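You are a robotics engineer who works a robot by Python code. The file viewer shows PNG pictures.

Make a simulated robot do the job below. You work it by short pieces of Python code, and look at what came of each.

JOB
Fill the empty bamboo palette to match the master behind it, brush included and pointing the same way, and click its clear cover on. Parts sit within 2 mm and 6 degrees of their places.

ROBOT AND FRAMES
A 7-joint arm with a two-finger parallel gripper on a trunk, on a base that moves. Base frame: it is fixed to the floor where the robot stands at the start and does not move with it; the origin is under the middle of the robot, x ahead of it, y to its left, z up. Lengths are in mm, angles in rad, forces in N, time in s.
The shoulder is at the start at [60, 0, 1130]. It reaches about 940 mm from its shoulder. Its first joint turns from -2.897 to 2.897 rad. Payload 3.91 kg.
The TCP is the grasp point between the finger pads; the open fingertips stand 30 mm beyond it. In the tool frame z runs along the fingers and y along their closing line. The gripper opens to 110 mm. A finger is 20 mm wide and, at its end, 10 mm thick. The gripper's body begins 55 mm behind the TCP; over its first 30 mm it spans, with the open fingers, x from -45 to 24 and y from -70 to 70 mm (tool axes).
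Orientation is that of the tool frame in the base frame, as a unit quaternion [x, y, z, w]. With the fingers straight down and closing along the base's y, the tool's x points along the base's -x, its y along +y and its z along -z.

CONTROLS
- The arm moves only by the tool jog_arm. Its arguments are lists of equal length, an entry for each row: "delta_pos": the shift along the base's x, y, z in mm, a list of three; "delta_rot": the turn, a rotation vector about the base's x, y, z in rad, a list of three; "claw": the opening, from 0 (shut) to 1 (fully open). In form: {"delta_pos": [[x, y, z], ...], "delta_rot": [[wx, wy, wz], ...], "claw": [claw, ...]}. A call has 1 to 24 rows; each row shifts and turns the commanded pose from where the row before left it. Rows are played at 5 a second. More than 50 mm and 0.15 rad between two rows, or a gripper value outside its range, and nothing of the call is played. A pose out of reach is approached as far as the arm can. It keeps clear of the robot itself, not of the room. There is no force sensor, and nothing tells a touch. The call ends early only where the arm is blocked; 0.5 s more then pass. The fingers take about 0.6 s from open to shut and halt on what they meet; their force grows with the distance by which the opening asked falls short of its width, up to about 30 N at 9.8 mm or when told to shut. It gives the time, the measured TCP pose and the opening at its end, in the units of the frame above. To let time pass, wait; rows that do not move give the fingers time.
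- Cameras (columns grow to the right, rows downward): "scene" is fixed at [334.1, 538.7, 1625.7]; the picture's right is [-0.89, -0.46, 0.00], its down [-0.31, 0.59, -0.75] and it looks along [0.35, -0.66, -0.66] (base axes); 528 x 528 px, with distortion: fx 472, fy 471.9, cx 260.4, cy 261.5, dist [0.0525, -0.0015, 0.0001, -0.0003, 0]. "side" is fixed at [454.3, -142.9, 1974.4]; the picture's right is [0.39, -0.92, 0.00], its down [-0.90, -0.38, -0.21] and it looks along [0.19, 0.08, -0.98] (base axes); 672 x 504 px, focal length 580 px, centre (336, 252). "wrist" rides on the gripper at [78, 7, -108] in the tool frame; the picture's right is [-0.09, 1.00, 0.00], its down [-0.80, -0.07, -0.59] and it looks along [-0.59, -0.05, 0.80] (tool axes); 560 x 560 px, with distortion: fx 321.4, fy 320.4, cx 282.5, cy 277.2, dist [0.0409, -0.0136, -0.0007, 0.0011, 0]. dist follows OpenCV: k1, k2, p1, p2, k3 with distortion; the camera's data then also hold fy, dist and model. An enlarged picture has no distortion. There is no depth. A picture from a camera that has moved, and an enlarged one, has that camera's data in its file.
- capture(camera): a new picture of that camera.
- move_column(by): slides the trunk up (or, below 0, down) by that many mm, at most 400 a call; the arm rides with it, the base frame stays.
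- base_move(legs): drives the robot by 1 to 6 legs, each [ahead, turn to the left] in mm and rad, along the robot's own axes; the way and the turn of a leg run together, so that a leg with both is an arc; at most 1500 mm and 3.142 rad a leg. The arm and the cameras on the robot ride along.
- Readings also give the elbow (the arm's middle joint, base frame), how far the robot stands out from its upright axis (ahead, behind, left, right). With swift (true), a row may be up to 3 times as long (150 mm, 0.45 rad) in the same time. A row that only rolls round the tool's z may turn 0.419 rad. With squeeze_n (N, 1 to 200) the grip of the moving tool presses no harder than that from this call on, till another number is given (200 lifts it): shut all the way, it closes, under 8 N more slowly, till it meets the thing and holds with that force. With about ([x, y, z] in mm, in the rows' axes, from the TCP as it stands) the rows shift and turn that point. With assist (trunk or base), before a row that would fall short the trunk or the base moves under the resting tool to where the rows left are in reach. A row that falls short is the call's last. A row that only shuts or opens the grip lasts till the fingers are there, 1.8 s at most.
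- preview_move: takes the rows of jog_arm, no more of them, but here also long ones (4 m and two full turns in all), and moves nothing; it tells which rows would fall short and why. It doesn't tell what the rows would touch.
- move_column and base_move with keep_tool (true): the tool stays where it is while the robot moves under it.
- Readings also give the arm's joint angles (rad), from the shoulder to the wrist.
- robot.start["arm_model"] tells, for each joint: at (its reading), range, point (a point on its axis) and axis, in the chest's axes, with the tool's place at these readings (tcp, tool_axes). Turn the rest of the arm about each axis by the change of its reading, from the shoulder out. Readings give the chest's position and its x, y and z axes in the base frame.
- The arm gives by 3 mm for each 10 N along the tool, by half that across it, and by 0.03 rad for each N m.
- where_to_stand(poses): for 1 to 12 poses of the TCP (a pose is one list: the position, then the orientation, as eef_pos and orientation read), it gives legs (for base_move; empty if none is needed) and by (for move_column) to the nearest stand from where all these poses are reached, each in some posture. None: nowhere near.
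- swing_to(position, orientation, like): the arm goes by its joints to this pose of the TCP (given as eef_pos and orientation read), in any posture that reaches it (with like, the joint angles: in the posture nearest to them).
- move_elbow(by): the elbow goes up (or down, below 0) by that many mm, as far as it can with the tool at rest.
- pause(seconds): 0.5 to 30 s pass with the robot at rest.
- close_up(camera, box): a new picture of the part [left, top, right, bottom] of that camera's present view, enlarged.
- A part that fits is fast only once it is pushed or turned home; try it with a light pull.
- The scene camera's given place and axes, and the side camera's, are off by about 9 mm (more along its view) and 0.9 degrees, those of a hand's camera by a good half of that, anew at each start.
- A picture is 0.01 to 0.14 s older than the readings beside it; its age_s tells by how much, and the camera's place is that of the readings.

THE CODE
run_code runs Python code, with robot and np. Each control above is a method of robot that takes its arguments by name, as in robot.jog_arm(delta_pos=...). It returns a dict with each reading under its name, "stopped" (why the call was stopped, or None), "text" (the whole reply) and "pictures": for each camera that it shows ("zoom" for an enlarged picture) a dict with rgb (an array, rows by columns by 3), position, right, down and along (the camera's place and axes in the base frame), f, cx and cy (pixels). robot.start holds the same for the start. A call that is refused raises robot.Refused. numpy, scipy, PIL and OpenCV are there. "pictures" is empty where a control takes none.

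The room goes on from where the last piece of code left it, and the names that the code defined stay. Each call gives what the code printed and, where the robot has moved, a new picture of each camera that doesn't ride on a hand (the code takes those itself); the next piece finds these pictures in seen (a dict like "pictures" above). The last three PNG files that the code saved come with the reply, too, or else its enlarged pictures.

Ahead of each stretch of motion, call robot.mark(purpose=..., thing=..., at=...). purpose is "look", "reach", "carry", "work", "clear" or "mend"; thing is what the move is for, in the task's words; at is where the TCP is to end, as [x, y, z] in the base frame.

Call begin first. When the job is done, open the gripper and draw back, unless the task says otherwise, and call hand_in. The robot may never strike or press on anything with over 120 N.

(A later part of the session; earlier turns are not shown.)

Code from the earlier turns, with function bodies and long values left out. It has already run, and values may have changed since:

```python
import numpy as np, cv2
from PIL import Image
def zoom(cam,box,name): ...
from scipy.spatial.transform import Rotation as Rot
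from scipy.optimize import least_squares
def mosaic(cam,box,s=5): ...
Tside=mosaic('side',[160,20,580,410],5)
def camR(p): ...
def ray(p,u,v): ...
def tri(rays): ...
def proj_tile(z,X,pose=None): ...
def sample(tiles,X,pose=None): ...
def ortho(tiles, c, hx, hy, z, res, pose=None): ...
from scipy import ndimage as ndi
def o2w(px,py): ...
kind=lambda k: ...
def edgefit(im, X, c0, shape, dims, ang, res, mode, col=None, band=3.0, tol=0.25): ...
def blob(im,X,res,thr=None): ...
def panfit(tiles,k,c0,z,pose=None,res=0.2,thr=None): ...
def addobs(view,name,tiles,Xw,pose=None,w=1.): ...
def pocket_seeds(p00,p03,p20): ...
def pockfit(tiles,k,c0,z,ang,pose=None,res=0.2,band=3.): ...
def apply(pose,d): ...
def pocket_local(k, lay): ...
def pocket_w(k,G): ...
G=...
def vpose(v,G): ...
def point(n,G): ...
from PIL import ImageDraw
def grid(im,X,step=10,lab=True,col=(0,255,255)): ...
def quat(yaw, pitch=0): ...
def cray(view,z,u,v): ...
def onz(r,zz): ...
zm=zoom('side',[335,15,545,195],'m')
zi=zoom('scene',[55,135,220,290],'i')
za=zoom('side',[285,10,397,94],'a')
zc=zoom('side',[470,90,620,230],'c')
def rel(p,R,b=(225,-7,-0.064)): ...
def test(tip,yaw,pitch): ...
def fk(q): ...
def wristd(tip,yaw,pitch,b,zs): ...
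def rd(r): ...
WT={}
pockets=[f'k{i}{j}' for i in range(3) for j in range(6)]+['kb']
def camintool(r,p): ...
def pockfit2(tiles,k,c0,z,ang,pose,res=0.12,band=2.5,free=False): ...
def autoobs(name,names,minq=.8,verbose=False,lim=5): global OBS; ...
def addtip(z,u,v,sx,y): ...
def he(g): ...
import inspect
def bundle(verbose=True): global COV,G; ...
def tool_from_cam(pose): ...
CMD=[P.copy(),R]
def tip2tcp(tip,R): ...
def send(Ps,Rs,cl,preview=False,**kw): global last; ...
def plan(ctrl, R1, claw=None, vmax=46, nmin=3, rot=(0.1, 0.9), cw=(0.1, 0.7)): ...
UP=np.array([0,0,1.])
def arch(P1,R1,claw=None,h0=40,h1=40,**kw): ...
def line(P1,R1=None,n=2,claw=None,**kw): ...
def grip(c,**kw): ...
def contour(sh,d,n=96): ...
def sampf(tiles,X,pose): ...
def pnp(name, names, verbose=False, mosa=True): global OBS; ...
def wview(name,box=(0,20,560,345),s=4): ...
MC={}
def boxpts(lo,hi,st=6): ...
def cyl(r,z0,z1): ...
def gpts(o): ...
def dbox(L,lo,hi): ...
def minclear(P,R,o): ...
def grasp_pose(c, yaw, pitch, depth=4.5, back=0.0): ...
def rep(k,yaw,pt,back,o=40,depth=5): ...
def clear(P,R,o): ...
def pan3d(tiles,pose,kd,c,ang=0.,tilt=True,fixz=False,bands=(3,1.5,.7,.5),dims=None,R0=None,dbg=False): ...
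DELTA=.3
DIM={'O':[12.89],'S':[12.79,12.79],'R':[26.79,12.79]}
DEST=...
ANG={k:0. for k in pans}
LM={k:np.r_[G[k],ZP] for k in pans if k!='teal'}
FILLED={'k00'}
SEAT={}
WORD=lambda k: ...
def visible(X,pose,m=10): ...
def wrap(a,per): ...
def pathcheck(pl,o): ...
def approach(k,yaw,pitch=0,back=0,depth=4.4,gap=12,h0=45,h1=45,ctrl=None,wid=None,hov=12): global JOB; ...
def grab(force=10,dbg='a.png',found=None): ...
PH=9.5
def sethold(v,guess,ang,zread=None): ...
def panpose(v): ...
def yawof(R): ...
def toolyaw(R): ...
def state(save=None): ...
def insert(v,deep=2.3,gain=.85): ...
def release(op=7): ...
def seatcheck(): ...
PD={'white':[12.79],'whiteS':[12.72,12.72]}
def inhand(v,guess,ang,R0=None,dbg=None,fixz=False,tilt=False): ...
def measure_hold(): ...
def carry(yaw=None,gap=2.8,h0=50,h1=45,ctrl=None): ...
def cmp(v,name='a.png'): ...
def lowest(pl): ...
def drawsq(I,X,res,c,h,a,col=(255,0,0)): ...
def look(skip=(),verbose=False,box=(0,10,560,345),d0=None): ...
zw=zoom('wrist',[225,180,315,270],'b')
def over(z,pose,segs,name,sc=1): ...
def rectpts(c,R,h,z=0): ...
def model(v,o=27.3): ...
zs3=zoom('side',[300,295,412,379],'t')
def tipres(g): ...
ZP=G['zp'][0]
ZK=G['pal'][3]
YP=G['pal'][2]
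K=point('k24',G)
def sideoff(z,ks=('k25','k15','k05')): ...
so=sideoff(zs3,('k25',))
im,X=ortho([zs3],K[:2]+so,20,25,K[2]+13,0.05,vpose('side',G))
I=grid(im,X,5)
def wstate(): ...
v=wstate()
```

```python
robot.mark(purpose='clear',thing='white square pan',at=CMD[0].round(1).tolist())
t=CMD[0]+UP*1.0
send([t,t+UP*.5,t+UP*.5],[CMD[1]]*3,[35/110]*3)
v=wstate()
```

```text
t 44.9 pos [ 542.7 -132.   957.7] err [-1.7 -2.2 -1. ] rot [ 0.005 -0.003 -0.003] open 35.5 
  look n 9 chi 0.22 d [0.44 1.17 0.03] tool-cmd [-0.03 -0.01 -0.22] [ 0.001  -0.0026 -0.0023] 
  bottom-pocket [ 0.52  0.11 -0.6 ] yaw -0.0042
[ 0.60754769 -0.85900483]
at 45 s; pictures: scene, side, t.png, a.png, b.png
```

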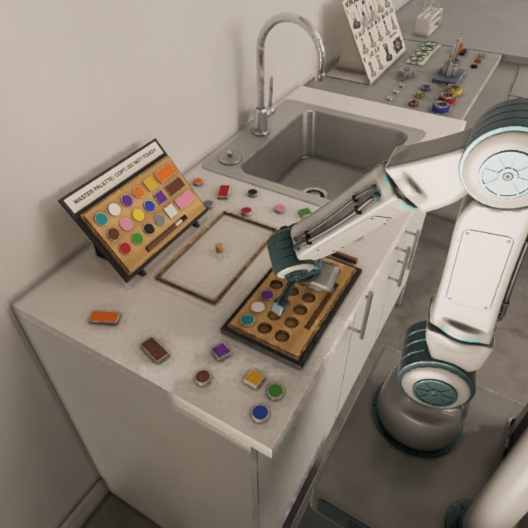

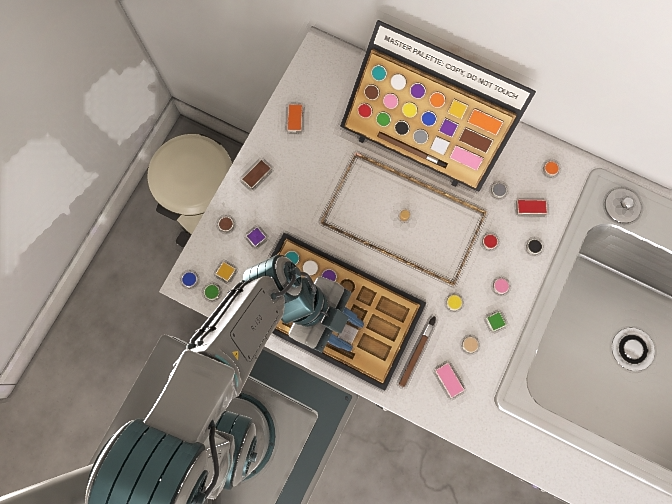

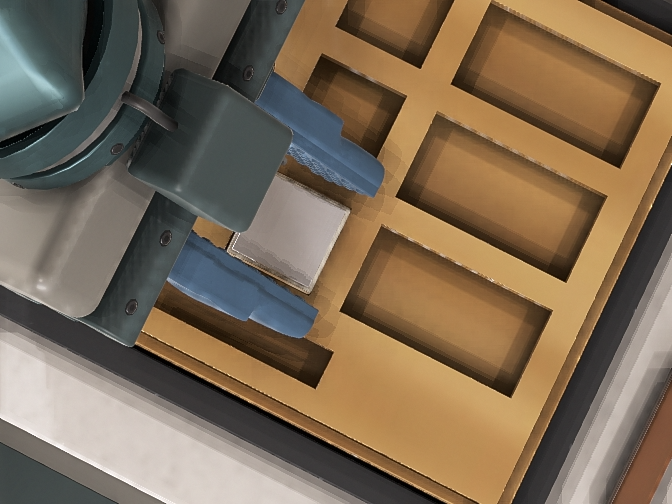

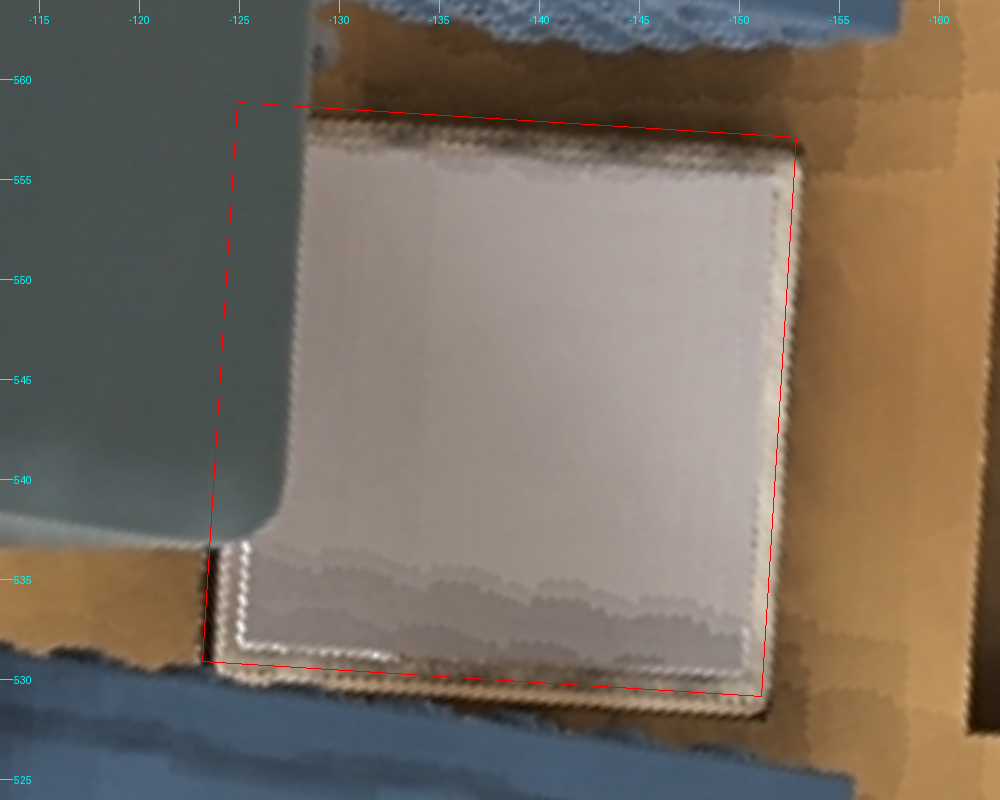

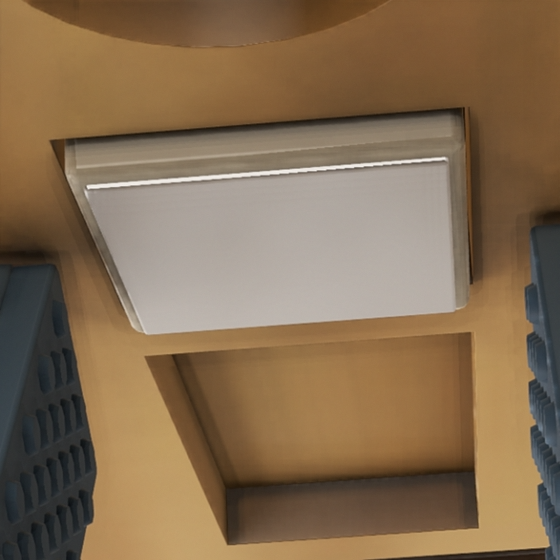

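```python
FILLED.add('k24'); SEAT['whiteS']=np.array([0,-.4,2.8]); LM['whiteS']=K+SEAT['whiteS']; SEAT['teal']=np.array([.3,.42,2.8])
SIDE0={k:pockfit2(Tside,k,point(k,G)[:2],ZK,YP-np.pi/2,vpose('side',G),res=0.2)[0]-point(k,G)[:2] for k in pockets}
def palupdate():
    # follow the palette's creep in its tray, from the side camera
    global YP
    T=mosaic('side',[240,235,430,385],5); A=[];b=[]
    c0=point('k13',G)[:2]
    for k in pockets:
        if k in FILLED: continue
        Xp=point(k,G); c,q,m,dr=pockfit2(T,k,Xp[:2],ZK,YP-np.pi/2,vpose('side',G),res=0.2)
        if q>.85 and m>=50 and k!='kb':
            r_=Xp[:2]-c0; e=c-Xp[:2]-SIDE0[k]; A+=[[1,0,-r_[1]],[0,1,r_[0]]]; b+=list(e)
    if len(A)<6: print('  palette: too few'); return
    A=np.array(A+[[0,0,30]]); b=np.array(b+[0]); x=least_squares(lambda x:A@x-b,[0,0,0],loss='cauchy',f_scale=.15,x_scale=[1,1,.01]).x
    r_=G['pal'][:2]-c0; G['pal'][:2]+=x[:2]+x[2]*np.array([-r_[1],r_[0]]); G['pal'][2]+=x[2]; YP=G['pal'][2]
    for k in SEAT: LM[k]=point(DEST[k],G)+SEAT[k]
    print('  palette moved',x.round(4),len(A)//2)
src=inspect.getsource(look) if False else None
_look=look
def look(skip=(),**kw):
    near=np.linalg.norm(CMD[0][:2]-point('k13',G)[:2])<135 and 470<CMD[0][0]<660 and -240<CMD[0][1]<35
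    if near: skip=list(skip)+[k for k in LM if k not in SEAT]
    return _look(skip=skip,**kw)
def place(deep=3.0,op=7,tries=3):
    v=state('a.png')
    assert np.linalg.norm(v['slip'])<.9 and v['n']>=3,'check the hold'
    insert(v,deep=deep,gain=.9)
    for i in range(tries):
        v=state('b.png')
        if v['d'][2]<-1.0 and np.linalg.norm(v['slip'])<1.0 and np.abs(v['tilt']).max()<.03: return release(op)
        assert np.linalg.norm(v['slip'])<1.0 and np.abs(v['tilt']).max()<.03,'pan shifted in the fingers'
        if i==tries-1: break
        dxy=-np.r_[v['d'][:2],0]; blocked=np.abs(v['d'][:2]).max()>.3 or abs(v['da'])>.008
        print('  not in yet, trimming' if blocked else '  centred, going deeper')
        R1=Rot.from_rotvec(-UP*v['da'])*CMD[1]
        if blocked:
            t=CMD[0]+dxy; send([t+UP*(deep),t+UP*(deep-.5),t+UP*.5,t],[R1]*4,[0]*4)
        else: send(*line(CMD[0]+dxy-UP*1.3,n=1))
    raise AssertionError('not in')
BIAS=np.array([.5,.5,0])
approach('purpleS',np.degrees(ANG['purpleS'])-90,depth=4.5,h0=70,h1=60)
palupdate()
grab(); measure_hold()
carry(-3.6)
ok=place()
```

```text
approach purpleS 15 rows, clear (223.3, 371.6) every row is in reach
  t 48.3 pos [642.3  88.2 955.9] err [-0.5 -2.1 -1.5] rot [-0.001  0.002 -0.003] open 39.3 
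  palette moved [ 0.5789 -0.8046 -0.0006] 14
  look n 4 chi 0.28 d [1.03 0.14 0.02] tool-cmd [ 0.19 -1.93 -0.87] [ 0.0006  0.0003 -0.0021] 
  found [0.03 0.09 0.  ] ang 63.9 size 0.01 q 1.0
  t 49.1 pos [641.   89.6 945.4] err [-1.7 -2.1 -0.7] rot [-0.002  0.    -0.005] open 39.3 
  t 50.3 pos [641.3  89.7 944.9] err [-1.4 -2.  -1.2] rot [-0.002  0.    -0.005] open 27.4 
  look n 4 chi 0.21 d [ 0.66 -0.19  0.98] tool-cmd [-0.07 -1.47 -0.63] [ 0.0004 -0.0009 -0.0025] 
  hold [ 0.   -0.66 25.39] z by size 0.16 by readings 0.0 tilt [0.027 0.065] q 0.64 ang 63.5
carry purpleS 10 rows, yaw -3.4 clear (223.4, 372.5) every row is in reach
  t 52.6 pos [ 581.6 -140.5  965.8] err [-0.8 -1.4 -0.1] rot [-0.001  0.001  0.003] open 27.4 
  look n 10 chi 0.24 d [ 0.07  1.18 -0.16] tool-cmd [-1.24 -1.43 -0.04] [0.0004 0.0015 0.003 ] 
  bottom-pocket [-0.78 -0.92  2.76] dyaw 0.0029 slip [-0.11  0.67  0.08] tilt seen [ 0.    -0.017] q 0.82
  t 53.6 pos [ 582.5 -140.1  962.3] err [-0.5 -1.8  2.1] rot [-0.     0.002 -0.002] open 27.4 
  look n 10 chi 0.25 d [ 0.16  0.24 -0.39] tool-cmd [-0.69 -1.5   2.25] [ 0.0001  0.0007 -0.0027] 
  bottom-pocket [ 0.49 -0.17 -0.71] dyaw -0.0051 slip [-0.12  0.65  0.07] tilt seen [ 0.    -0.019] q 0.82
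  not in yet, trimming
  t 54.7 pos [ 581.3 -139.6  958.5] err [-1.3 -1.5 -1.7] rot [-0.     0.002  0.001] open 27.4 
  look n 10 chi 0.23 d [-0.59 -0.51  0.63] tool-cmd [-0.8  -1.88 -0.24] [0.0001 0.0022 0.0006] 
  bottom-pocket [-0.16 -0.38 -3.2 ] dyaw 0.0032 slip [-0.1   0.66  0.03] tilt seen [ 0.002 -0.018] q 0.82
  t 55.2 pos [ 581.4 -139.5  958.4] err [-1.2 -1.4 -1.8] rot [-0.     0.002  0.001] open 35.5 
  look n 10 chi 0.23 d [-0.51 -0.42  0.58] tool-cmd [-0.63 -1.7  -0.4 ] [0.0001 0.0022 0.0006] 
  seat purpleS [-0.45  0.34  2.81] tilt [0.001 0.003] at 2.6: [-0.44  0.33  2.8 ] dyaw -0.0 q 1.0
  SEATED
at 55 s; pictures: scene, side, a.png, b.png, c.png
```

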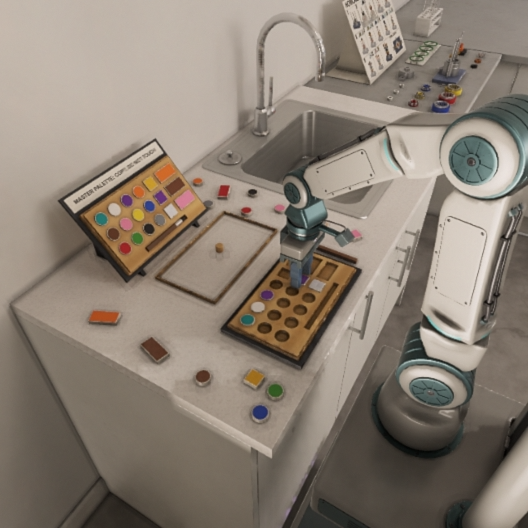

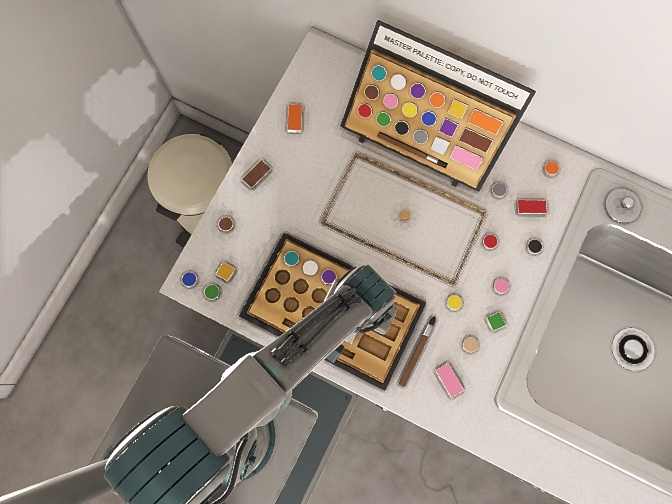

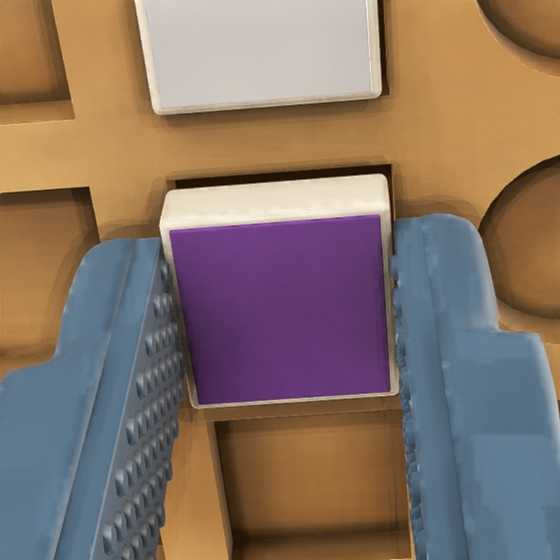

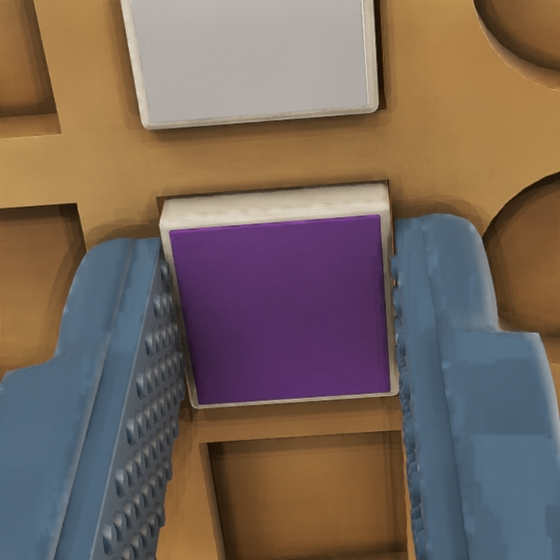

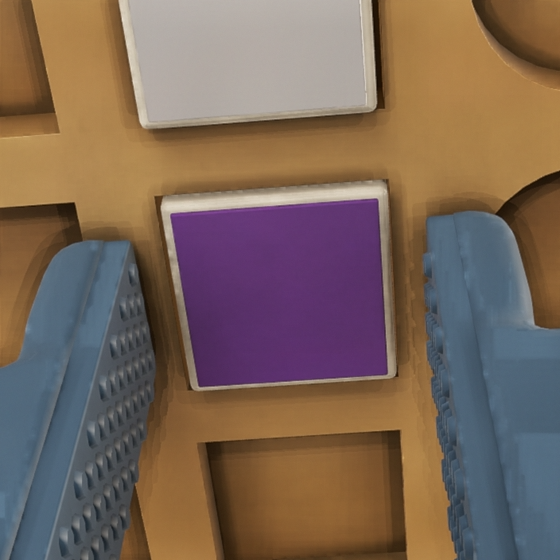

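```python
_mh=measure_hold
def measure_hold():
    _mh(); JOB['hold'][1]=-0.05; JOB['size0'][1]=-0.05
    if kind(JOB['k'])!='O':
        v=JOB['v0']; a=yawof(v['R']*JOB['hR']); a+=wrap(toolyaw(v['R'])-a,np.pi/2); JOB['hR']=v['R'].inv()*Rot.from_euler('z',a)
def place(deep=3.0,op=7,tries=3):
    v=state('a.png')
    assert np.linalg.norm(v['slip'])<1.2 and v['n']>=3 and np.abs(v['tilt']).max()<.035,'check the hold'
    if v['q']>.7:
        s_=v['slip']*[1,0,1]; JOB['hold']=JOB['hold']+.4*s_; JOB['size0']=JOB['size0']+s_; v['d']=v['d']+v['R'].apply(.4*s_)
    t0=v['tilt']
    insert(v,deep=deep,gain=.85)
    for i in range(tries):
        v=state('b.png'); still=np.linalg.norm(v['slip'])<1.0 and np.abs(v['tilt']-t0).max()<.025
        assert still,'pan shifted in the fingers'
        if v['d'][2]<-1.2: return release(op)
        if i==tries-1: break
        dxy=-np.r_[v['d'][:2],0]; blocked=np.abs(v['d'][:2]).max()>.3 or abs(v['da'])>.008
        print('  not in yet, trimming' if blocked else '  centred, going deeper')
        R1=Rot.from_rotvec(-UP*v['da']*.7)*CMD[1]
        if blocked:
            t=CMD[0]+dxy; send([t+UP*(deep),t+UP*(deep-.5),t+UP*.5,t],[R1]*4,[0]*4)
        else: send(*line(CMD[0]+dxy-UP*1.3,n=1))
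    raise AssertionError('not in')
BIAS=np.array([.8,1.2,0])
approach('goldS',np.degrees(ANG['goldS'])-90,depth=4.5)
palupdate()
grab(); measure_hold()
carry(-3.6)
ok=place()
```

```text
approach goldS 9 rows, clear (269.1, 418.6) every row is in reach
  t 57.5 pos [560.  112.6 955.5] err [-0.3 -1.8 -1.9] rot [-0.004 -0.002  0.002] open 39.4 
  palette moved [0.0999 0.0215 0.0003] 13
  look n 6 chi 0.15 d [-0.44 -0.14 -0.23] tool-cmd [-0.76 -2.1  -0.34] [-0.0011 -0.0028  0.0014] 
  found [0.04 0.06 0.  ] ang 83.2 size -0.03 q 0.89
  t 58.3 pos [559.7 113.6 944.3] err [-1.2 -2.3 -1.4] rot [-0.002 -0.002  0.002] open 39.4 
  t 59.5 pos [559.7 113.8 944.3] err [-1.2 -2.1 -1.4] rot [-0.002 -0.002  0.002] open 27.5 
  look n 3 chi 0.18 d [ 0.53 -0.61 -0.7 ] tool-cmd [-0.36 -1.94 -0.49] [-0.0003 -0.0026  0.0024] 
  hold [ 0.34 -0.02 25.22] z by size 0.06 by readings 0.0 tilt [-0.007 -0.052] q 0.81 ang 82.9
carry goldS 11 rows, yaw -3.6 clear (230.8, 379.6) every row is in reach
  t 62.2 pos [ 620.6 -143.7  964.2] err [-0.4 -2.3 -1.5] rot [0.004 0.002 0.   ] open 27.4 
  look n 8 chi 0.16 d [ 0.24  0.12 -0.31] tool-cmd [ 0.07 -1.78 -0.43] [0.003  0.0018 0.0012] 
  bottom-pocket [ 0.81 -0.47  2.37] dyaw 0.0039 slip [-1.9  -0.41  2.74] tilt seen [-0.016 -0.018] q 0.6
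Traceback (most recent call last):
  File "code68", line 31, in <module>
    ok=place()
  File "code68", line 9, in place
    assert np.linalg.norm(v['slip'])<1.2 and v['n']>=3 and np.abs(v['tilt']).max()<.035,'check the hold'
           ^^^^^^^^^^^^^^^^^^^^^^^^^^^^^^^^^^^^^^^^^^^^^^^^^^^^^^^^^^^^^^^^^^^^^^^^^^^^
AssertionError: check the hold
at 62 s; pictures: scene, side, b.png, a.png
```

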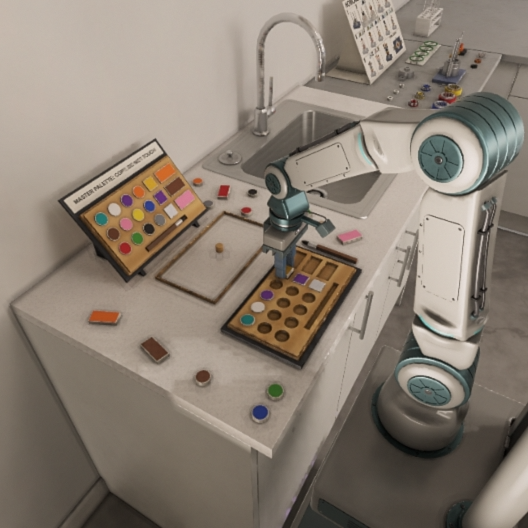

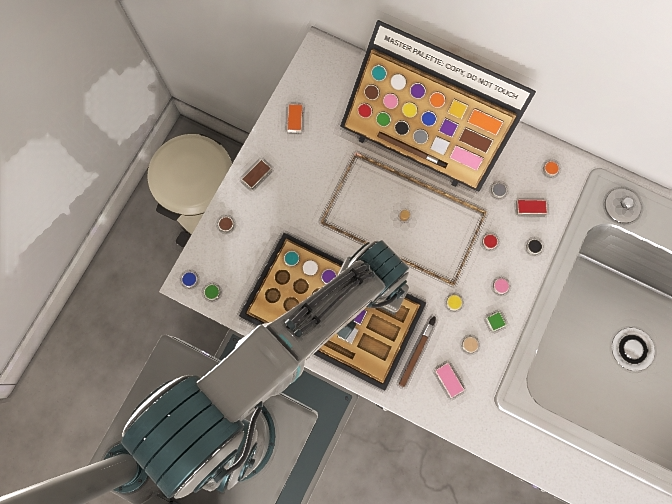

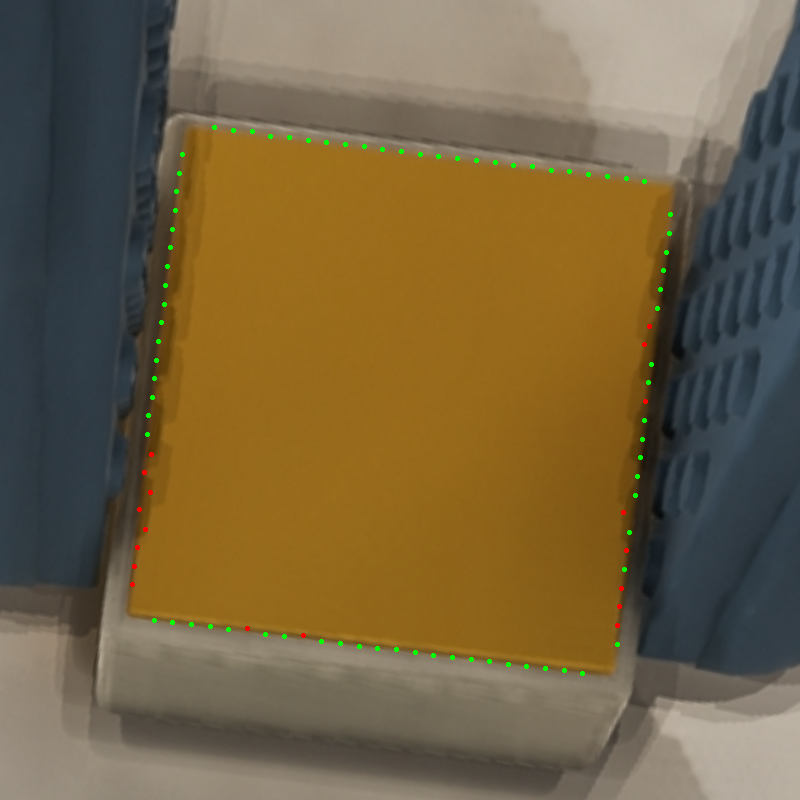

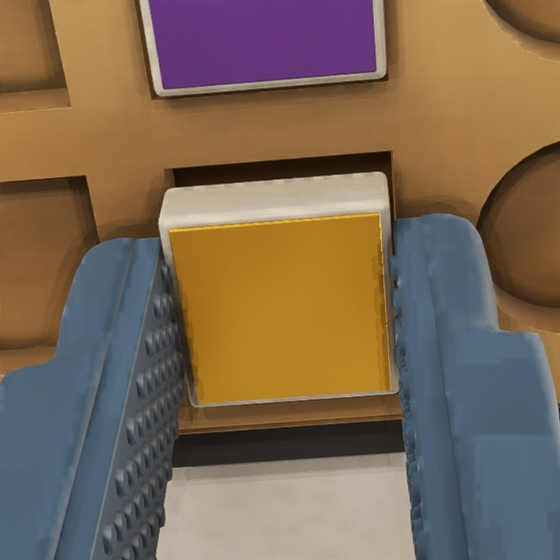

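```python
def pan3d(tiles,pose,kd,c,ang=0.,tilt=True,fixz=False,bands=(3,1.5,.7,.5),dims=None,R0=None,dbg=False):
    d=dims; B,N=contour('O' if kd=='O' else 'R',d)
    R0=R0 or Rot.identity()
    p=np.r_[c,ang,0,0,0]; C,Rc=pose; z0=c[2]
    M=lambda p:(Rot.from_rotvec([p[4],p[5],0])*R0*Rot.from_euler('z',p[3])).as_matrix()
    for bd in bands:
        m=M(p); dz=-DELTA*(((C-p[:3])@m-B)*N).sum(1).__gt__(0); Bz=B+dz[:,None]*UP
        ts=np.arange(-bd-.3,bd+.3,0.025); Pw=p[:3]+((Bz+N*p[6])[:,None]+ts[None,:,None]*N[:,None])@m.T
        V,ok=sampf(tiles,Pw,pose)
        if ok.sum()<15: return p,0.
        col=V[:,:10].mean(1,keepdims=True); cm=np.median(col[ok,0],0)
        ch=lambda x:x/(x.sum(-1,keepdims=True)+6)
        ok&=np.abs(ch(col[:,0])-ch(cm)).sum(1)<0.16
        gray=np.array([.365,.335,.30]); ax=ch(cm)-gray; sat=np.linalg.norm(ax)
        if sat>0.075:
            # half-way crossing in hue, weighted so that a bright rim does not pull the edge in
            y=(V-V.sum(-1,keepdims=True)*gray)@(ax/sat)      # amount of the pan's hue, zero on the grey rim
            y0=ndi.gaussian_filter1d(y,1.5,axis=1,mode='nearest'); hue=((ch(V)-gray)@(ax/sat))/sat
            cross=(hue<0.45); cross[:,:8]=False; i0=cross.argmax(1); ok&=cross.any(1)
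            dg=-np.gradient(y0,axis=1); idx=np.arange(len(ts))[None]; dg=np.where((idx>=i0[:,None]-5)&(idx<=i0[:,None]+7),dg,-1e9); i=dg.argmax(1)
        else:
            g=np.linalg.norm(V-col,axis=2)/(np.linalg.norm(col,axis=2)+30)
            dg=np.gradient(ndi.gaussian_filter1d(g,2.5,axis=1,mode='nearest'),axis=1)
            mx=dg[:,12:-4].max(1,keepdims=True); pk=(dg>np.roll(dg,1,1))&(dg>=np.roll(dg,-1,1))&(dg>(0.4 if bd>1 else .8)*mx); pk[:,:10]=False; pk[:,-3:]=False
            i=pk.argmax(1); ok&=pk.any(1)&(mx[:,0]>0.0015)
        if ok.sum()<15: return p,0.
        E=Pw[np.arange(len(B)),i][ok]; D=E-C; Bo,No,dzo=B[ok],N[ok],dz[ok]
        def fn(p):
            m=M(p); t=((p[:3]-C)@m[:,2]+dzo)/(D@m[:,2]); L=(C+D*t[:,None]-p[:3])@m
            return np.linalg.norm(L[:,:2],axis=1)-d[0]-p[6] if kd=='O' else ((L-Bo)*No).sum(1)-p[6]
        def full(p):
            w=(.5 if tilt and bd<2 else 300.); e=fn(p); fs=0.05 if bd<1 else .15 if bd<2 else .5
            return np.r_[np.sign(e)*fs*np.sqrt(np.log1p((e/fs)**2)),p[4]*w,p[5]*w,(p[3]-ang)*(10 if kd=='O' else .01),(p[2]-z0)*(10 if fixz else 0.003 if bd<2 else .3),p[6]*((0.001 if bd<2 else 10) if fixz else 30)]
        s=least_squares(full,p); p=s.x
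    if dbg:
        im,X=ortho(tiles,p[:2],d[0]+8,d[0]+8,p[2],(d[0]+8)/400,pose); I=Image.fromarray(im); dr=ImageDraw.Draw(I); e=fn(p)
        for Ei,ei in zip(E,e):
            Ei=C+(Ei-C)*(p[2]-C[2])/(Ei[2]-C[2]); r_=(X[0,0,0]-Ei[0])/((d[0]+8)/400); c_=(X[0,0,1]-Ei[1])/((d[0]+8)/400); dr.ellipse([c_-2,r_-2,c_+2,r_+2],fill=(0,255,0) if abs(ei)<.1 else (255,0,0))
        I.save(dbg)
    return p,float((np.abs(fn(p))<.1).sum()/len(B))
Gn={k:x.copy() for k,x in G.items()}
for vn,k,an in (('w3','teal',0),('w3','brownR',160),('w5','purpleS',63)):
    p,q=pan3d(WT[vn],vpose(vn,G),kind(k),np.r_[G[k],ZP],np.radians(an),tilt=True,fixz=True,dims=DIM[kind(k)]); print(vn,k,(p[:3]-np.r_[G[k],ZP]).round(2),p[3:].round(3),round(q,2))
v0=JOB['v0']; c=v0['P']+v0['R'].apply(JOB['hold'])
for fz in (True,False):
    p,q=inhand(v0,np.r_[c[:2],ZP],ANG['goldS'],fixz=fz,tilt=True,dbg='b.png'); print('grasp',v0['R'].inv().apply(p[:3]-v0['P']).round(2),p[4:].round(3),q)
v=state(); 
p,q=inhand(v,v['X'],yawof(v['Rp']),dbg='a.png'); print(v['R'].inv().apply(p[:3]-v['P']).round(2),q)
p,q=pan3d(v['T'],v['pose'],'S',LM['purpleS'],ANG['purpleS'],tilt=True,fixz=True,dims=DIM['S']); print('seated purple',p[:3]-LM['purpleS'],p[4:],q)
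```

```text
w3 teal [ 0.04 -0.04  0.  ] [-0.     0.002 -0.002 -0.068] 0.99
w3 brownR [0.04 0.08 0.  ] [ 2.81  -0.    -0.    -0.037] 1.0
w5 purpleS [0.16 0.17 0.  ] [ 1.113 -0.006 -0.    -0.085] 1.0
grasp [ 0.26 -0.05 25.25] [-0.004  0.009  0.03 ] 0.9479166666666666
grasp [ 0.46 -0.03 24.91] [ 0.001  0.009 -0.   ] 0.96875
  look n 8 chi 0.18 d [ 0.27  0.13 -0.31] tool-cmd [ 0.08 -1.78 -0.43] [0.003  0.0019 0.0012] 
  bottom-pocket [ 0.82 -0.47  2.37] dyaw 0.0015 slip [-0.19  0.01  0.2 ] tilt seen [-0.002  0.004] q 0.99
[ 0.1  -0.05 25.51] 0.9895833333333334
seated purple [-0.03377821 -0.02168903  0.00000186] [-0.00378015  0.008162   -0.05511068] 1.0
at 62 s; pictures: b.png, a.png
```

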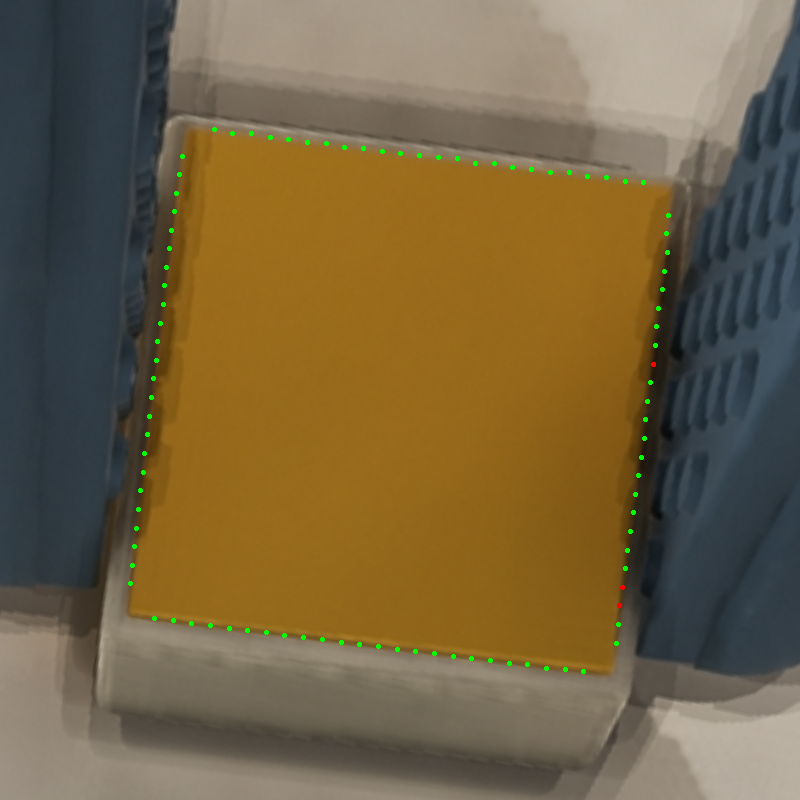

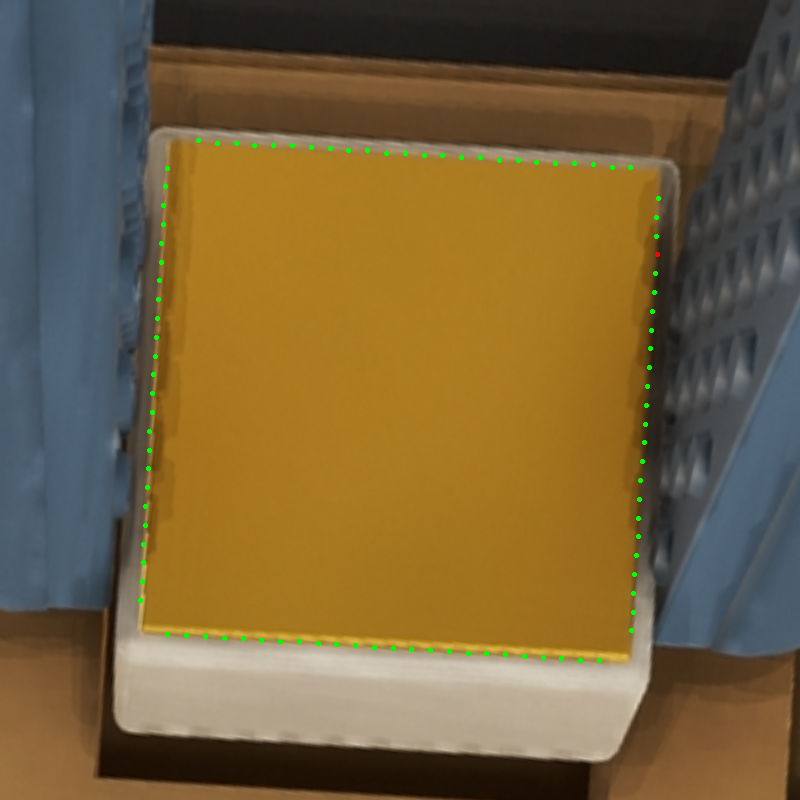

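```python
DIM.update({'O':[12.83],'S':[12.765,12.765],'R':[26.765,12.765]}); PD.update({'black':[12.89],'grey':[12.85]})
p,q=inhand(v,v['X'],yawof(v['Rp'])); JOB['size0']=v['R'].inv().apply(p[:3]-v['P']); print(JOB['size0'],JOB['hold'])
ok=place()
```

```text
[ 0.25937233 -0.02856055 25.23715074] [ 0.33582227 -0.05       25.22141496]
  look n 8 chi 0.17 d [ 0.27  0.12 -0.3 ] tool-cmd [ 0.08 -1.78 -0.43] [0.003  0.0019 0.0012] 
  bottom-pocket [ 0.81 -0.47  2.37] dyaw 0.0011 slip [ 0.05  0.01 -0.09] tilt seen [-0.     0.004] q 0.99
  t 63.3 pos [ 620.3 -143.4  959.2] err [ 0.1 -2.5 -1.1] rot [-0.002 -0.002  0.001] open 27.4 
  look n 8 chi 0.21 d [ 0.96  0.04 -0.13] tool-cmd [-0.33 -2.03  0.07] [-0.0017 -0.0007  0.0023] 
  bottom-pocket [-0.21 -0.49 -2.5 ] dyaw 0.0016 slip [-0.04  0.01  0.06] tilt seen [-0.01   0.002] q 0.98
  t 64.0 pos [ 620.3 -143.4  959.1] err [ 0.1 -2.5 -1.2] rot [-0.002 -0.002  0.001] open 35.2 
  look n 8 chi 0.19 d [ 0.89  0.05 -0.18] tool-cmd [-0.41 -2.03  0.02] [-0.0017 -0.0007  0.0022] 
  seat goldS [-0.28  0.51  2.68] tilt [0.    0.001] at 2.6: [-0.35  0.53  2.8 ] dyaw -0.1 q 1.0
  SEATED
at 64 s; pictures: scene, side, a.png, b.png, c.png
```

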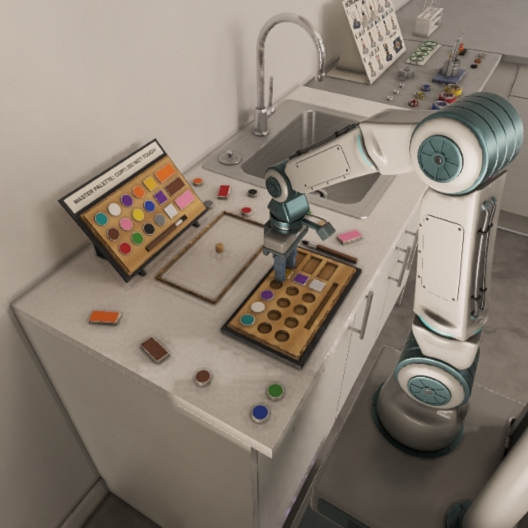

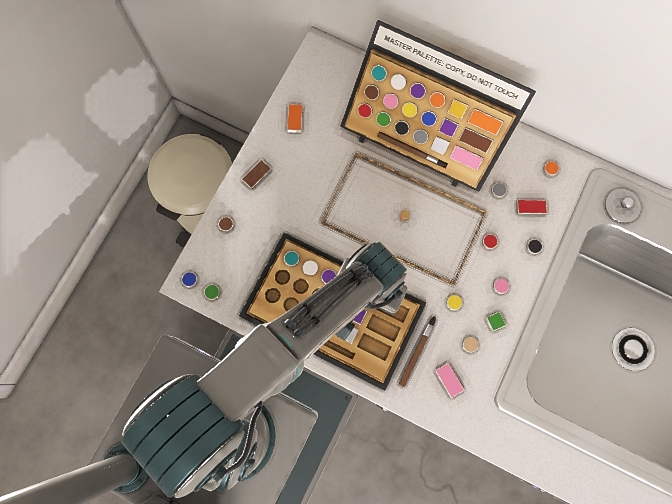

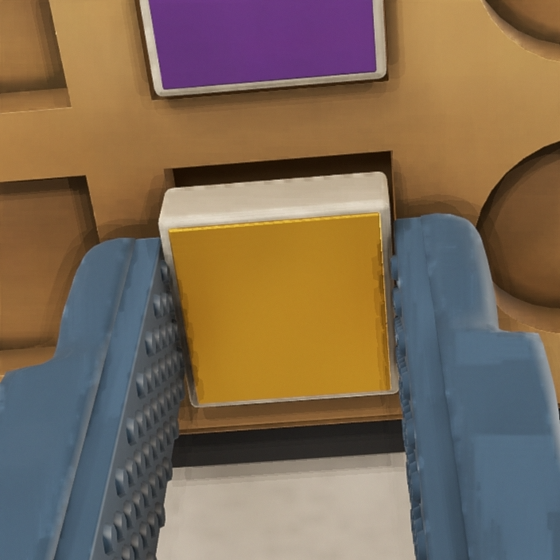

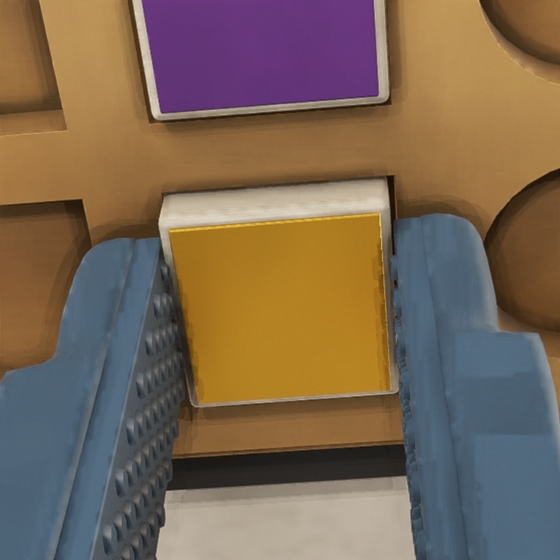

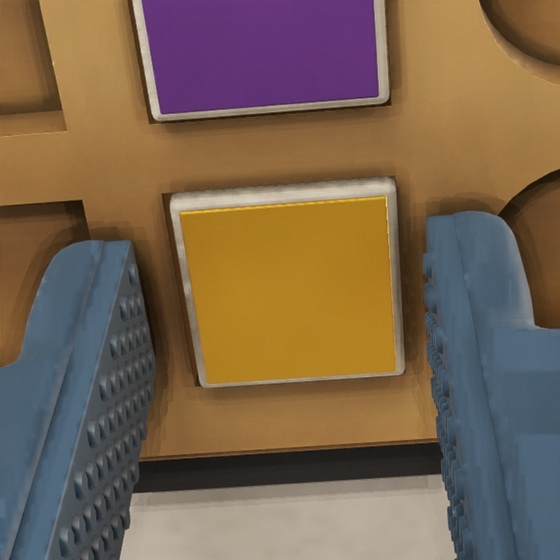

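```python
approach('pinkR',np.degrees(ANG['pinkR'])-90,depth=3.9)
palupdate()
grab(); measure_hold()
carry(-3.6)
ok=place(deep=2.6,op=5.5)
```

```text
approach pinkR 8 rows, clear (234.0, 381.7) every row is in reach
  t 66.2 pos [ 538.4 -338.9  956.7] err [-1.4 -0.8 -1.3] rot [-0.001 -0.002 -0.002] open 68.1 
  palette moved [ 0.0136 -0.0092  0.0002] 12
  look n 0 chi -1 d [0. 0. 0.] tool-cmd [-0.54 -1.73 -0.57] [ 0.001  -0.004  -0.0016] 
  found [-0.26  0.1  -0.  ] ang 52.4 size -0.01 q 0.97
  t 67.1 pos [ 538.  -338.2  946. ] err [-1.9 -1.4 -0.4] rot [-0.001 -0.002 -0.002] open 68.1 
  t 68.4 pos [ 538.3 -338.2  945.8] err [-1.6 -1.4 -0.6] rot [-0.001 -0.002 -0.002] open 55.8 
  look n 0 chi -1 d [0. 0. 0.] tool-cmd [-0.78 -0.96  0.47] [ 0.0003 -0.0023 -0.0023] 
  hold [ 0.2  -0.06 26.74] z by size 0.3 by readings 0.05 tilt [-0.001 -0.005] q 0.99 ang 52.2
carry pinkR 9 rows, yaw -3.5 clear (295.5, 447.9) every row is in reach
  t 70.5 pos [ 541.9 -192.   966.4] err [ 0.1 -2.4 -0.9] rot [-0.002  0.002 -0.006] open 55.2 
  look n 5 chi 0.71 d [ 0.05  0.17 -0.12] tool-cmd [ 0.03 -1.25 -0.5 ] [-0.0027  0.0007 -0.0058] 
  bottom-pocket [ 0.8  -0.15  2.3 ] dyaw -0.0059 slip [ 0.07  0.02 -0.07] tilt seen [-0.    -0.003] q 0.99
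  t 71.6 pos [ 540.5 -191.1  959.8] err [-0.6 -1.5 -2.5] rot [-0.006  0.    -0.003] open 55.2 
  look n 5 chi 0.68 d [-0.91  0.31  0.22] tool-cmd [-0.   -1.53  0.12] [-0.0048  0.002  -0.0017] 
  bottom-pocket [ 0.04 -0.38 -1.98] dyaw 0.0027 slip [ 0.    0.01 -0.  ] tilt seen [ 0.    -0.001] q 1.0
  t 72.1 pos [ 540.6 -191.   959.6] err [-0.5 -1.4 -2.7] rot [-0.006  0.    -0.003] open 61.3 
  look n 5 chi 0.68 d [-0.79  0.35 -0.06] tool-cmd [ 0.21 -1.4  -0.27] [-0.0049  0.002  -0.0017] 
  seat pinkR [ 0.14 -0.17  2.84] tilt [-0.002 -0.003] at 2.6: [ 0.17 -0.17  2.8 ] dyaw 0.2 q 1.0
  SEATED
at 72 s; pictures: scene, side, a.png, b.png, c.png
```

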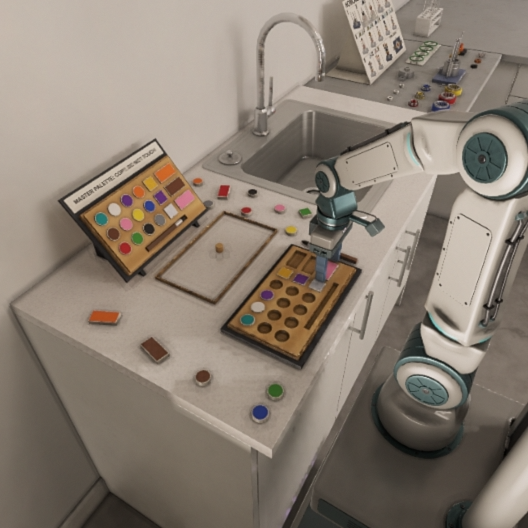

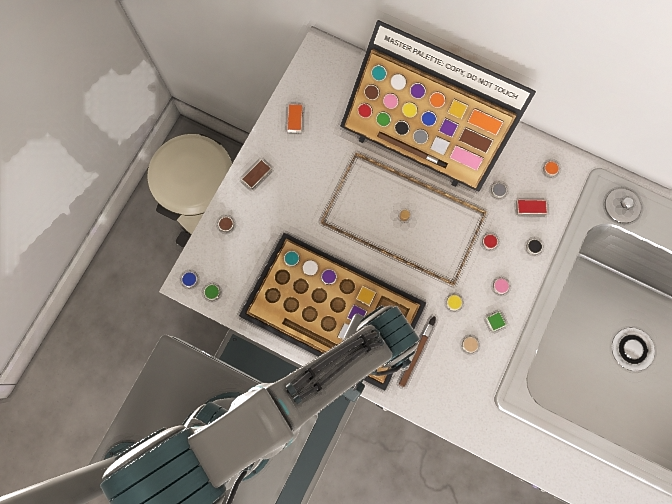

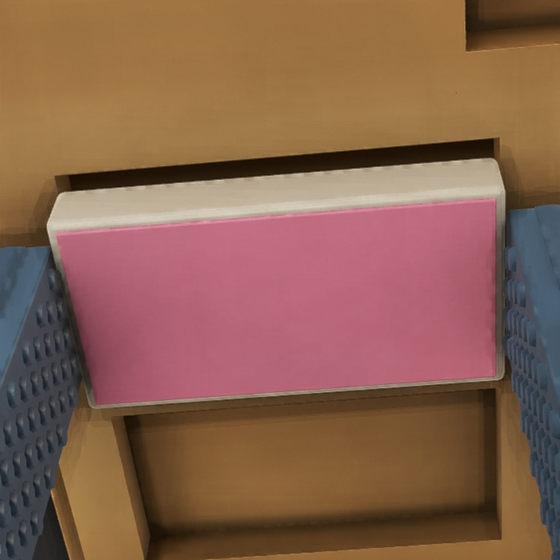

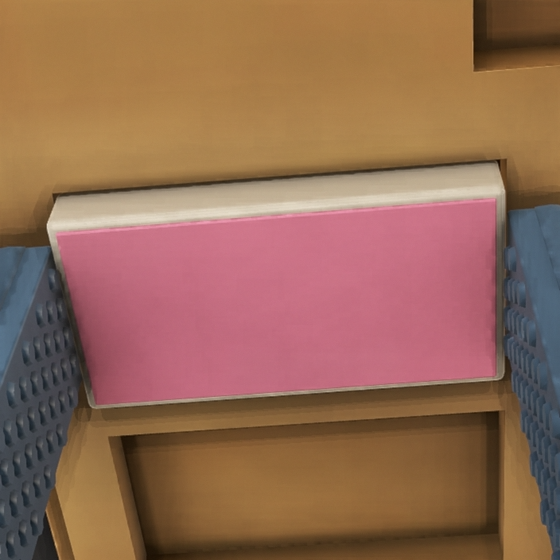

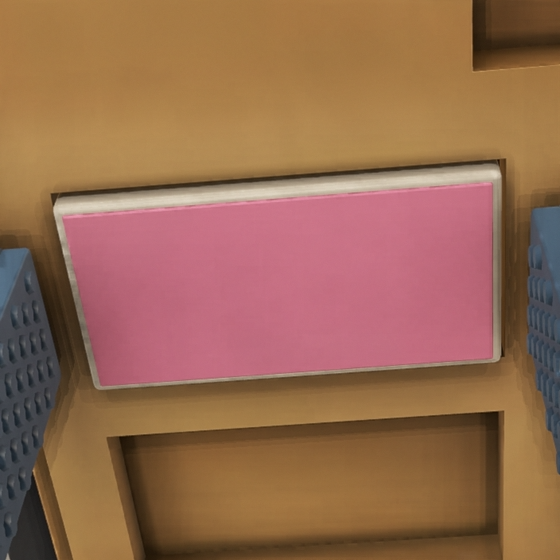

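```python
BIAS=np.array([.3,1.4,0.2])
approach('brownR',np.degrees(ANG['brownR'])-90,depth=4.0,h0=55,h1=55)
palupdate()
grab(); measure_hold()
carry(-3.6,h0=55,h1=50)
ok=place(deep=2.6,op=5.5)
```

```text
approach brownR 15 rows, clear (134.1, 261.8) every row is in reach
  t 75.6 pos [756.  139.7 957.3] err [-0.2 -2.5 -0.6] rot [-0.003  0.    -0.   ] open 68.0 
  palette moved [ 0.0092  0.002  -0.0001] 11
  look n 2 chi 0.13 d [-0.33 -1.06  1.05] tool-cmd [ 0.31 -2.22 -0.14] [-0.0039  0.0019 -0.0009] 
  found [ 0.02  0.03 -0.  ] ang 161.0 size -0.04 q 1.0
  t 76.5 pos [756.6 140.5 945.7] err [ 0.6 -3.3 -0.3] rot [-0.003  0.    -0.   ] open 68.0 
  t 77.7 pos [755.8 140.9 944.3] err [-0.2 -2.9 -1.7] rot [-0.006  0.001 -0.   ] open 55.3 
  look n 2 chi 0.11 d [ 0.36 -1.03  0.03] tool-cmd [ 0.74 -2.03 -0.74] [-0.0036  0.002  -0.0003] 
  hold [-0.72 -0.03 25.53] z by size -0.26 by readings 0.0 tilt [0.001 0.001] q 0.99 ang 160.9
carry brownR 17 rows, yaw -3.5 clear (137.1, 263.1) every row is in reach
  t 81.4 pos [ 579.7 -192.9  965.4] err [ 1.3 -1.2 -0.9] rot [0.001 0.002 0.006] open 55.6 
  look n 7 chi 0.34 d [-0.06 -0.06 -0.88] tool-cmd [ 1.16 -1.37  0.11] [0.0017 0.0027 0.0051] 
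  bottom-pocket [1.36 0.09 3.11] dyaw 0.0055 slip [ 0.03  0.01 -0.01] tilt seen [0.003 0.004] q 1.0
  t 82.5 pos [ 577.  -192.8  960.6] err [-0.2 -1.1  0.1] rot [0.003 0.006 0.001] open 55.6 
  look n 7 chi 0.35 d [-0.05 -0.38  0.54] tool-cmd [ 0.87 -1.05  1.05] [0.0023 0.0051 0.0007] 
  bottom-pocket [-0.17  0.35 -1.66] dyaw -0.0035 slip [ 0.    0.01 -0.02] tilt seen [0.002 0.004] q 1.0
  t 83.0 pos [ 577.  -192.7  960.5] err [-0.2 -1.  -0. ] rot [0.003 0.006 0.001] open 61.5 
  look n 6 chi 0.37 d [-0.11 -0.17  0.45] tool-cmd [ 0.81 -0.84  0.86] [0.0021 0.0051 0.0008] 
  seat brownR [-0.07  0.34  2.8 ] tilt [0.001 0.001] at 2.6: [-0.07  0.34  2.8 ] dyaw -0.1 q 1.0
  SEATED
at 83 s; pictures: scene, side, a.png, b.png, c.png
```

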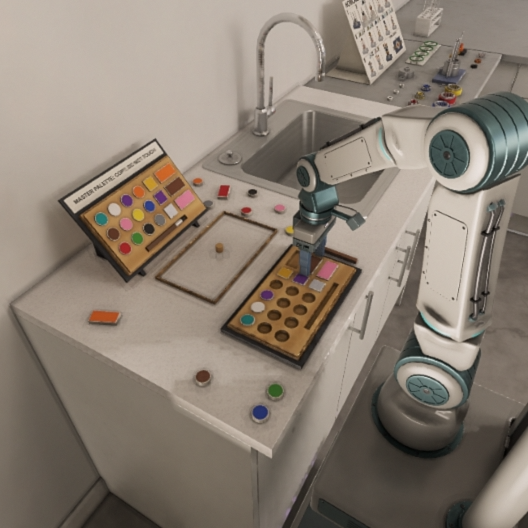

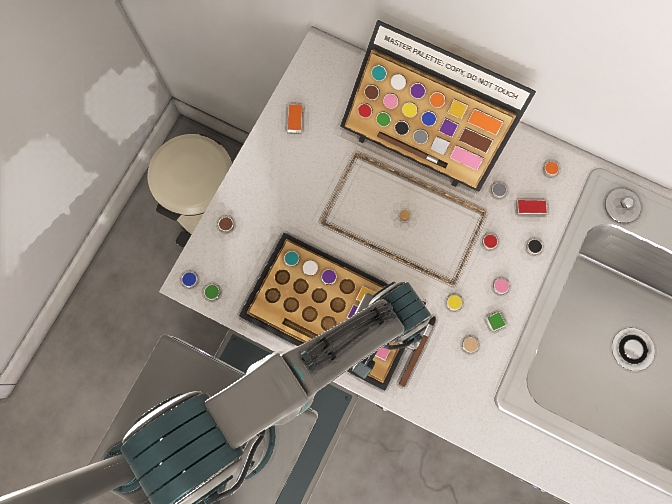

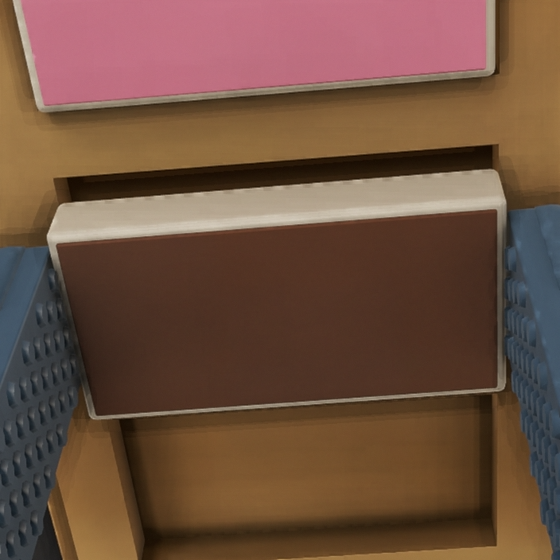

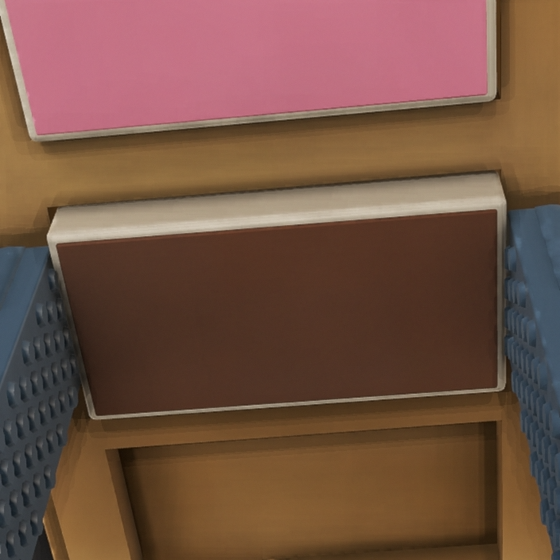

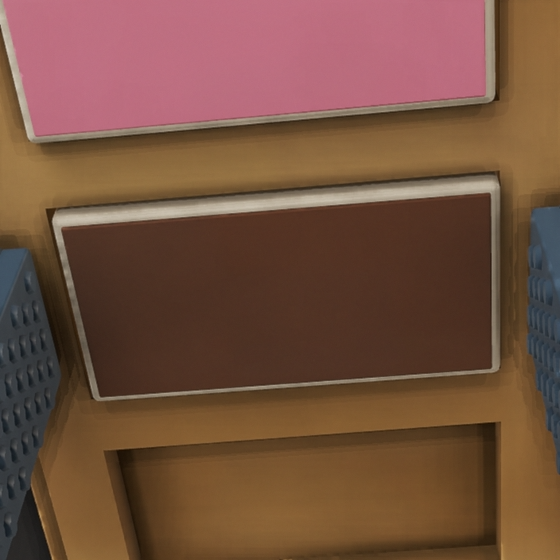

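```python
approach('orangeR',np.degrees(ANG['orangeR'])-90,depth=3.8,h0=60,h1=55)
palupdate()
grab(); measure_hold()
carry(-3.6,h0=60,h1=55)
ok=place(deep=2.6,op=5.5)
```

```text
approach orangeR 13 rows, clear (57.1, 124.7) every row is in reach
  t 86.1 pos [893.1 120.5 955.9] err [ 0.7 -1.5 -2.2] rot [ 0.001 -0.003  0.001] open 67.3 
  palette moved [0.0101 0.0128 0.    ] 10
  look n 0 chi -1 d [0. 0. 0.] tool-cmd [ 0.19 -0.97 -1.48] [-0.0001 -0.0027  0.0019] 
  found [-0.19  0.43 -0.  ] ang 21.5 size -0.01 q 1.0
  t 86.8 pos [891.7 120.8 945.5] err [-0.4 -2.3 -1.7] rot [ 0.001 -0.003  0.001] open 67.3 
  t 88.0 pos [891.6 121.3 946. ] err [-0.5 -1.8 -1.2] rot [ 0.001 -0.003  0.001] open 55.3 
  look n 0 chi -1 d [0. 0. 0.] tool-cmd [ 0.58 -1.05 -1.65] [ 0.0021 -0.0044  0.0017] 
  hold [ 0.87 -0.   27.12] z by size -1.93 by readings -0.59 tilt [ 0.001 -0.003] q 0.75 ang 21.3
carry orangeR 15 rows, yaw -3.5 clear (50.1, 127.3) every row is in reach
  t 91.3 pos [ 617.9 -195.9  967.9] err [ 0.1 -1.6  0.1] rot [ 0.003 -0.    -0.004] open 55.4 
  look n 7 chi 0.68 d [ 0.55 -1.04  0.93] tool-cmd [-0.04 -1.65 -0.18] [ 0.001  -0.0026 -0.0025] 
  bottom-pocket [ 0.36 -0.21  2.82] dyaw -0.0033 slip [ 0.02  0.01 -0.07] tilt seen [ 0.003 -0.004] q 1.0
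  t 92.2 pos [ 616.9 -196.6  961.6] err [-0.7 -2.6 -0.8] rot [0.    0.002 0.001] open 55.4 
  look n 7 chi 0.71 d [-0.15  0.31  0.02] tool-cmd [ 0.4  -1.48  0.1 ] [ 0.001   0.0001 -0.0011] 
  bottom-pocket [ 0.4   0.13 -2.32] dyaw 0.0009 slip [-0.01  0.01  0.  ] tilt seen [0.001 0.001] q 1.0
  t 92.8 pos [ 616.9 -196.6  961.6] err [-0.7 -2.6 -0.8] rot [0.    0.002 0.001] open 61.5 
  look n 7 chi 0.7 d [-0.15  0.34  0.06] tool-cmd [ 0.45 -1.47  0.08] [ 0.0008 -0.0003 -0.0011] 
  seat orangeR [0.48 0.48 2.62] tilt [ 0.003 -0.   ] at 2.6: [0.38 0.49 2.8 ] dyaw 0.1 q 1.0
  SEATED
at 93 s; pictures: scene, side, a.png, b.png, c.png
```

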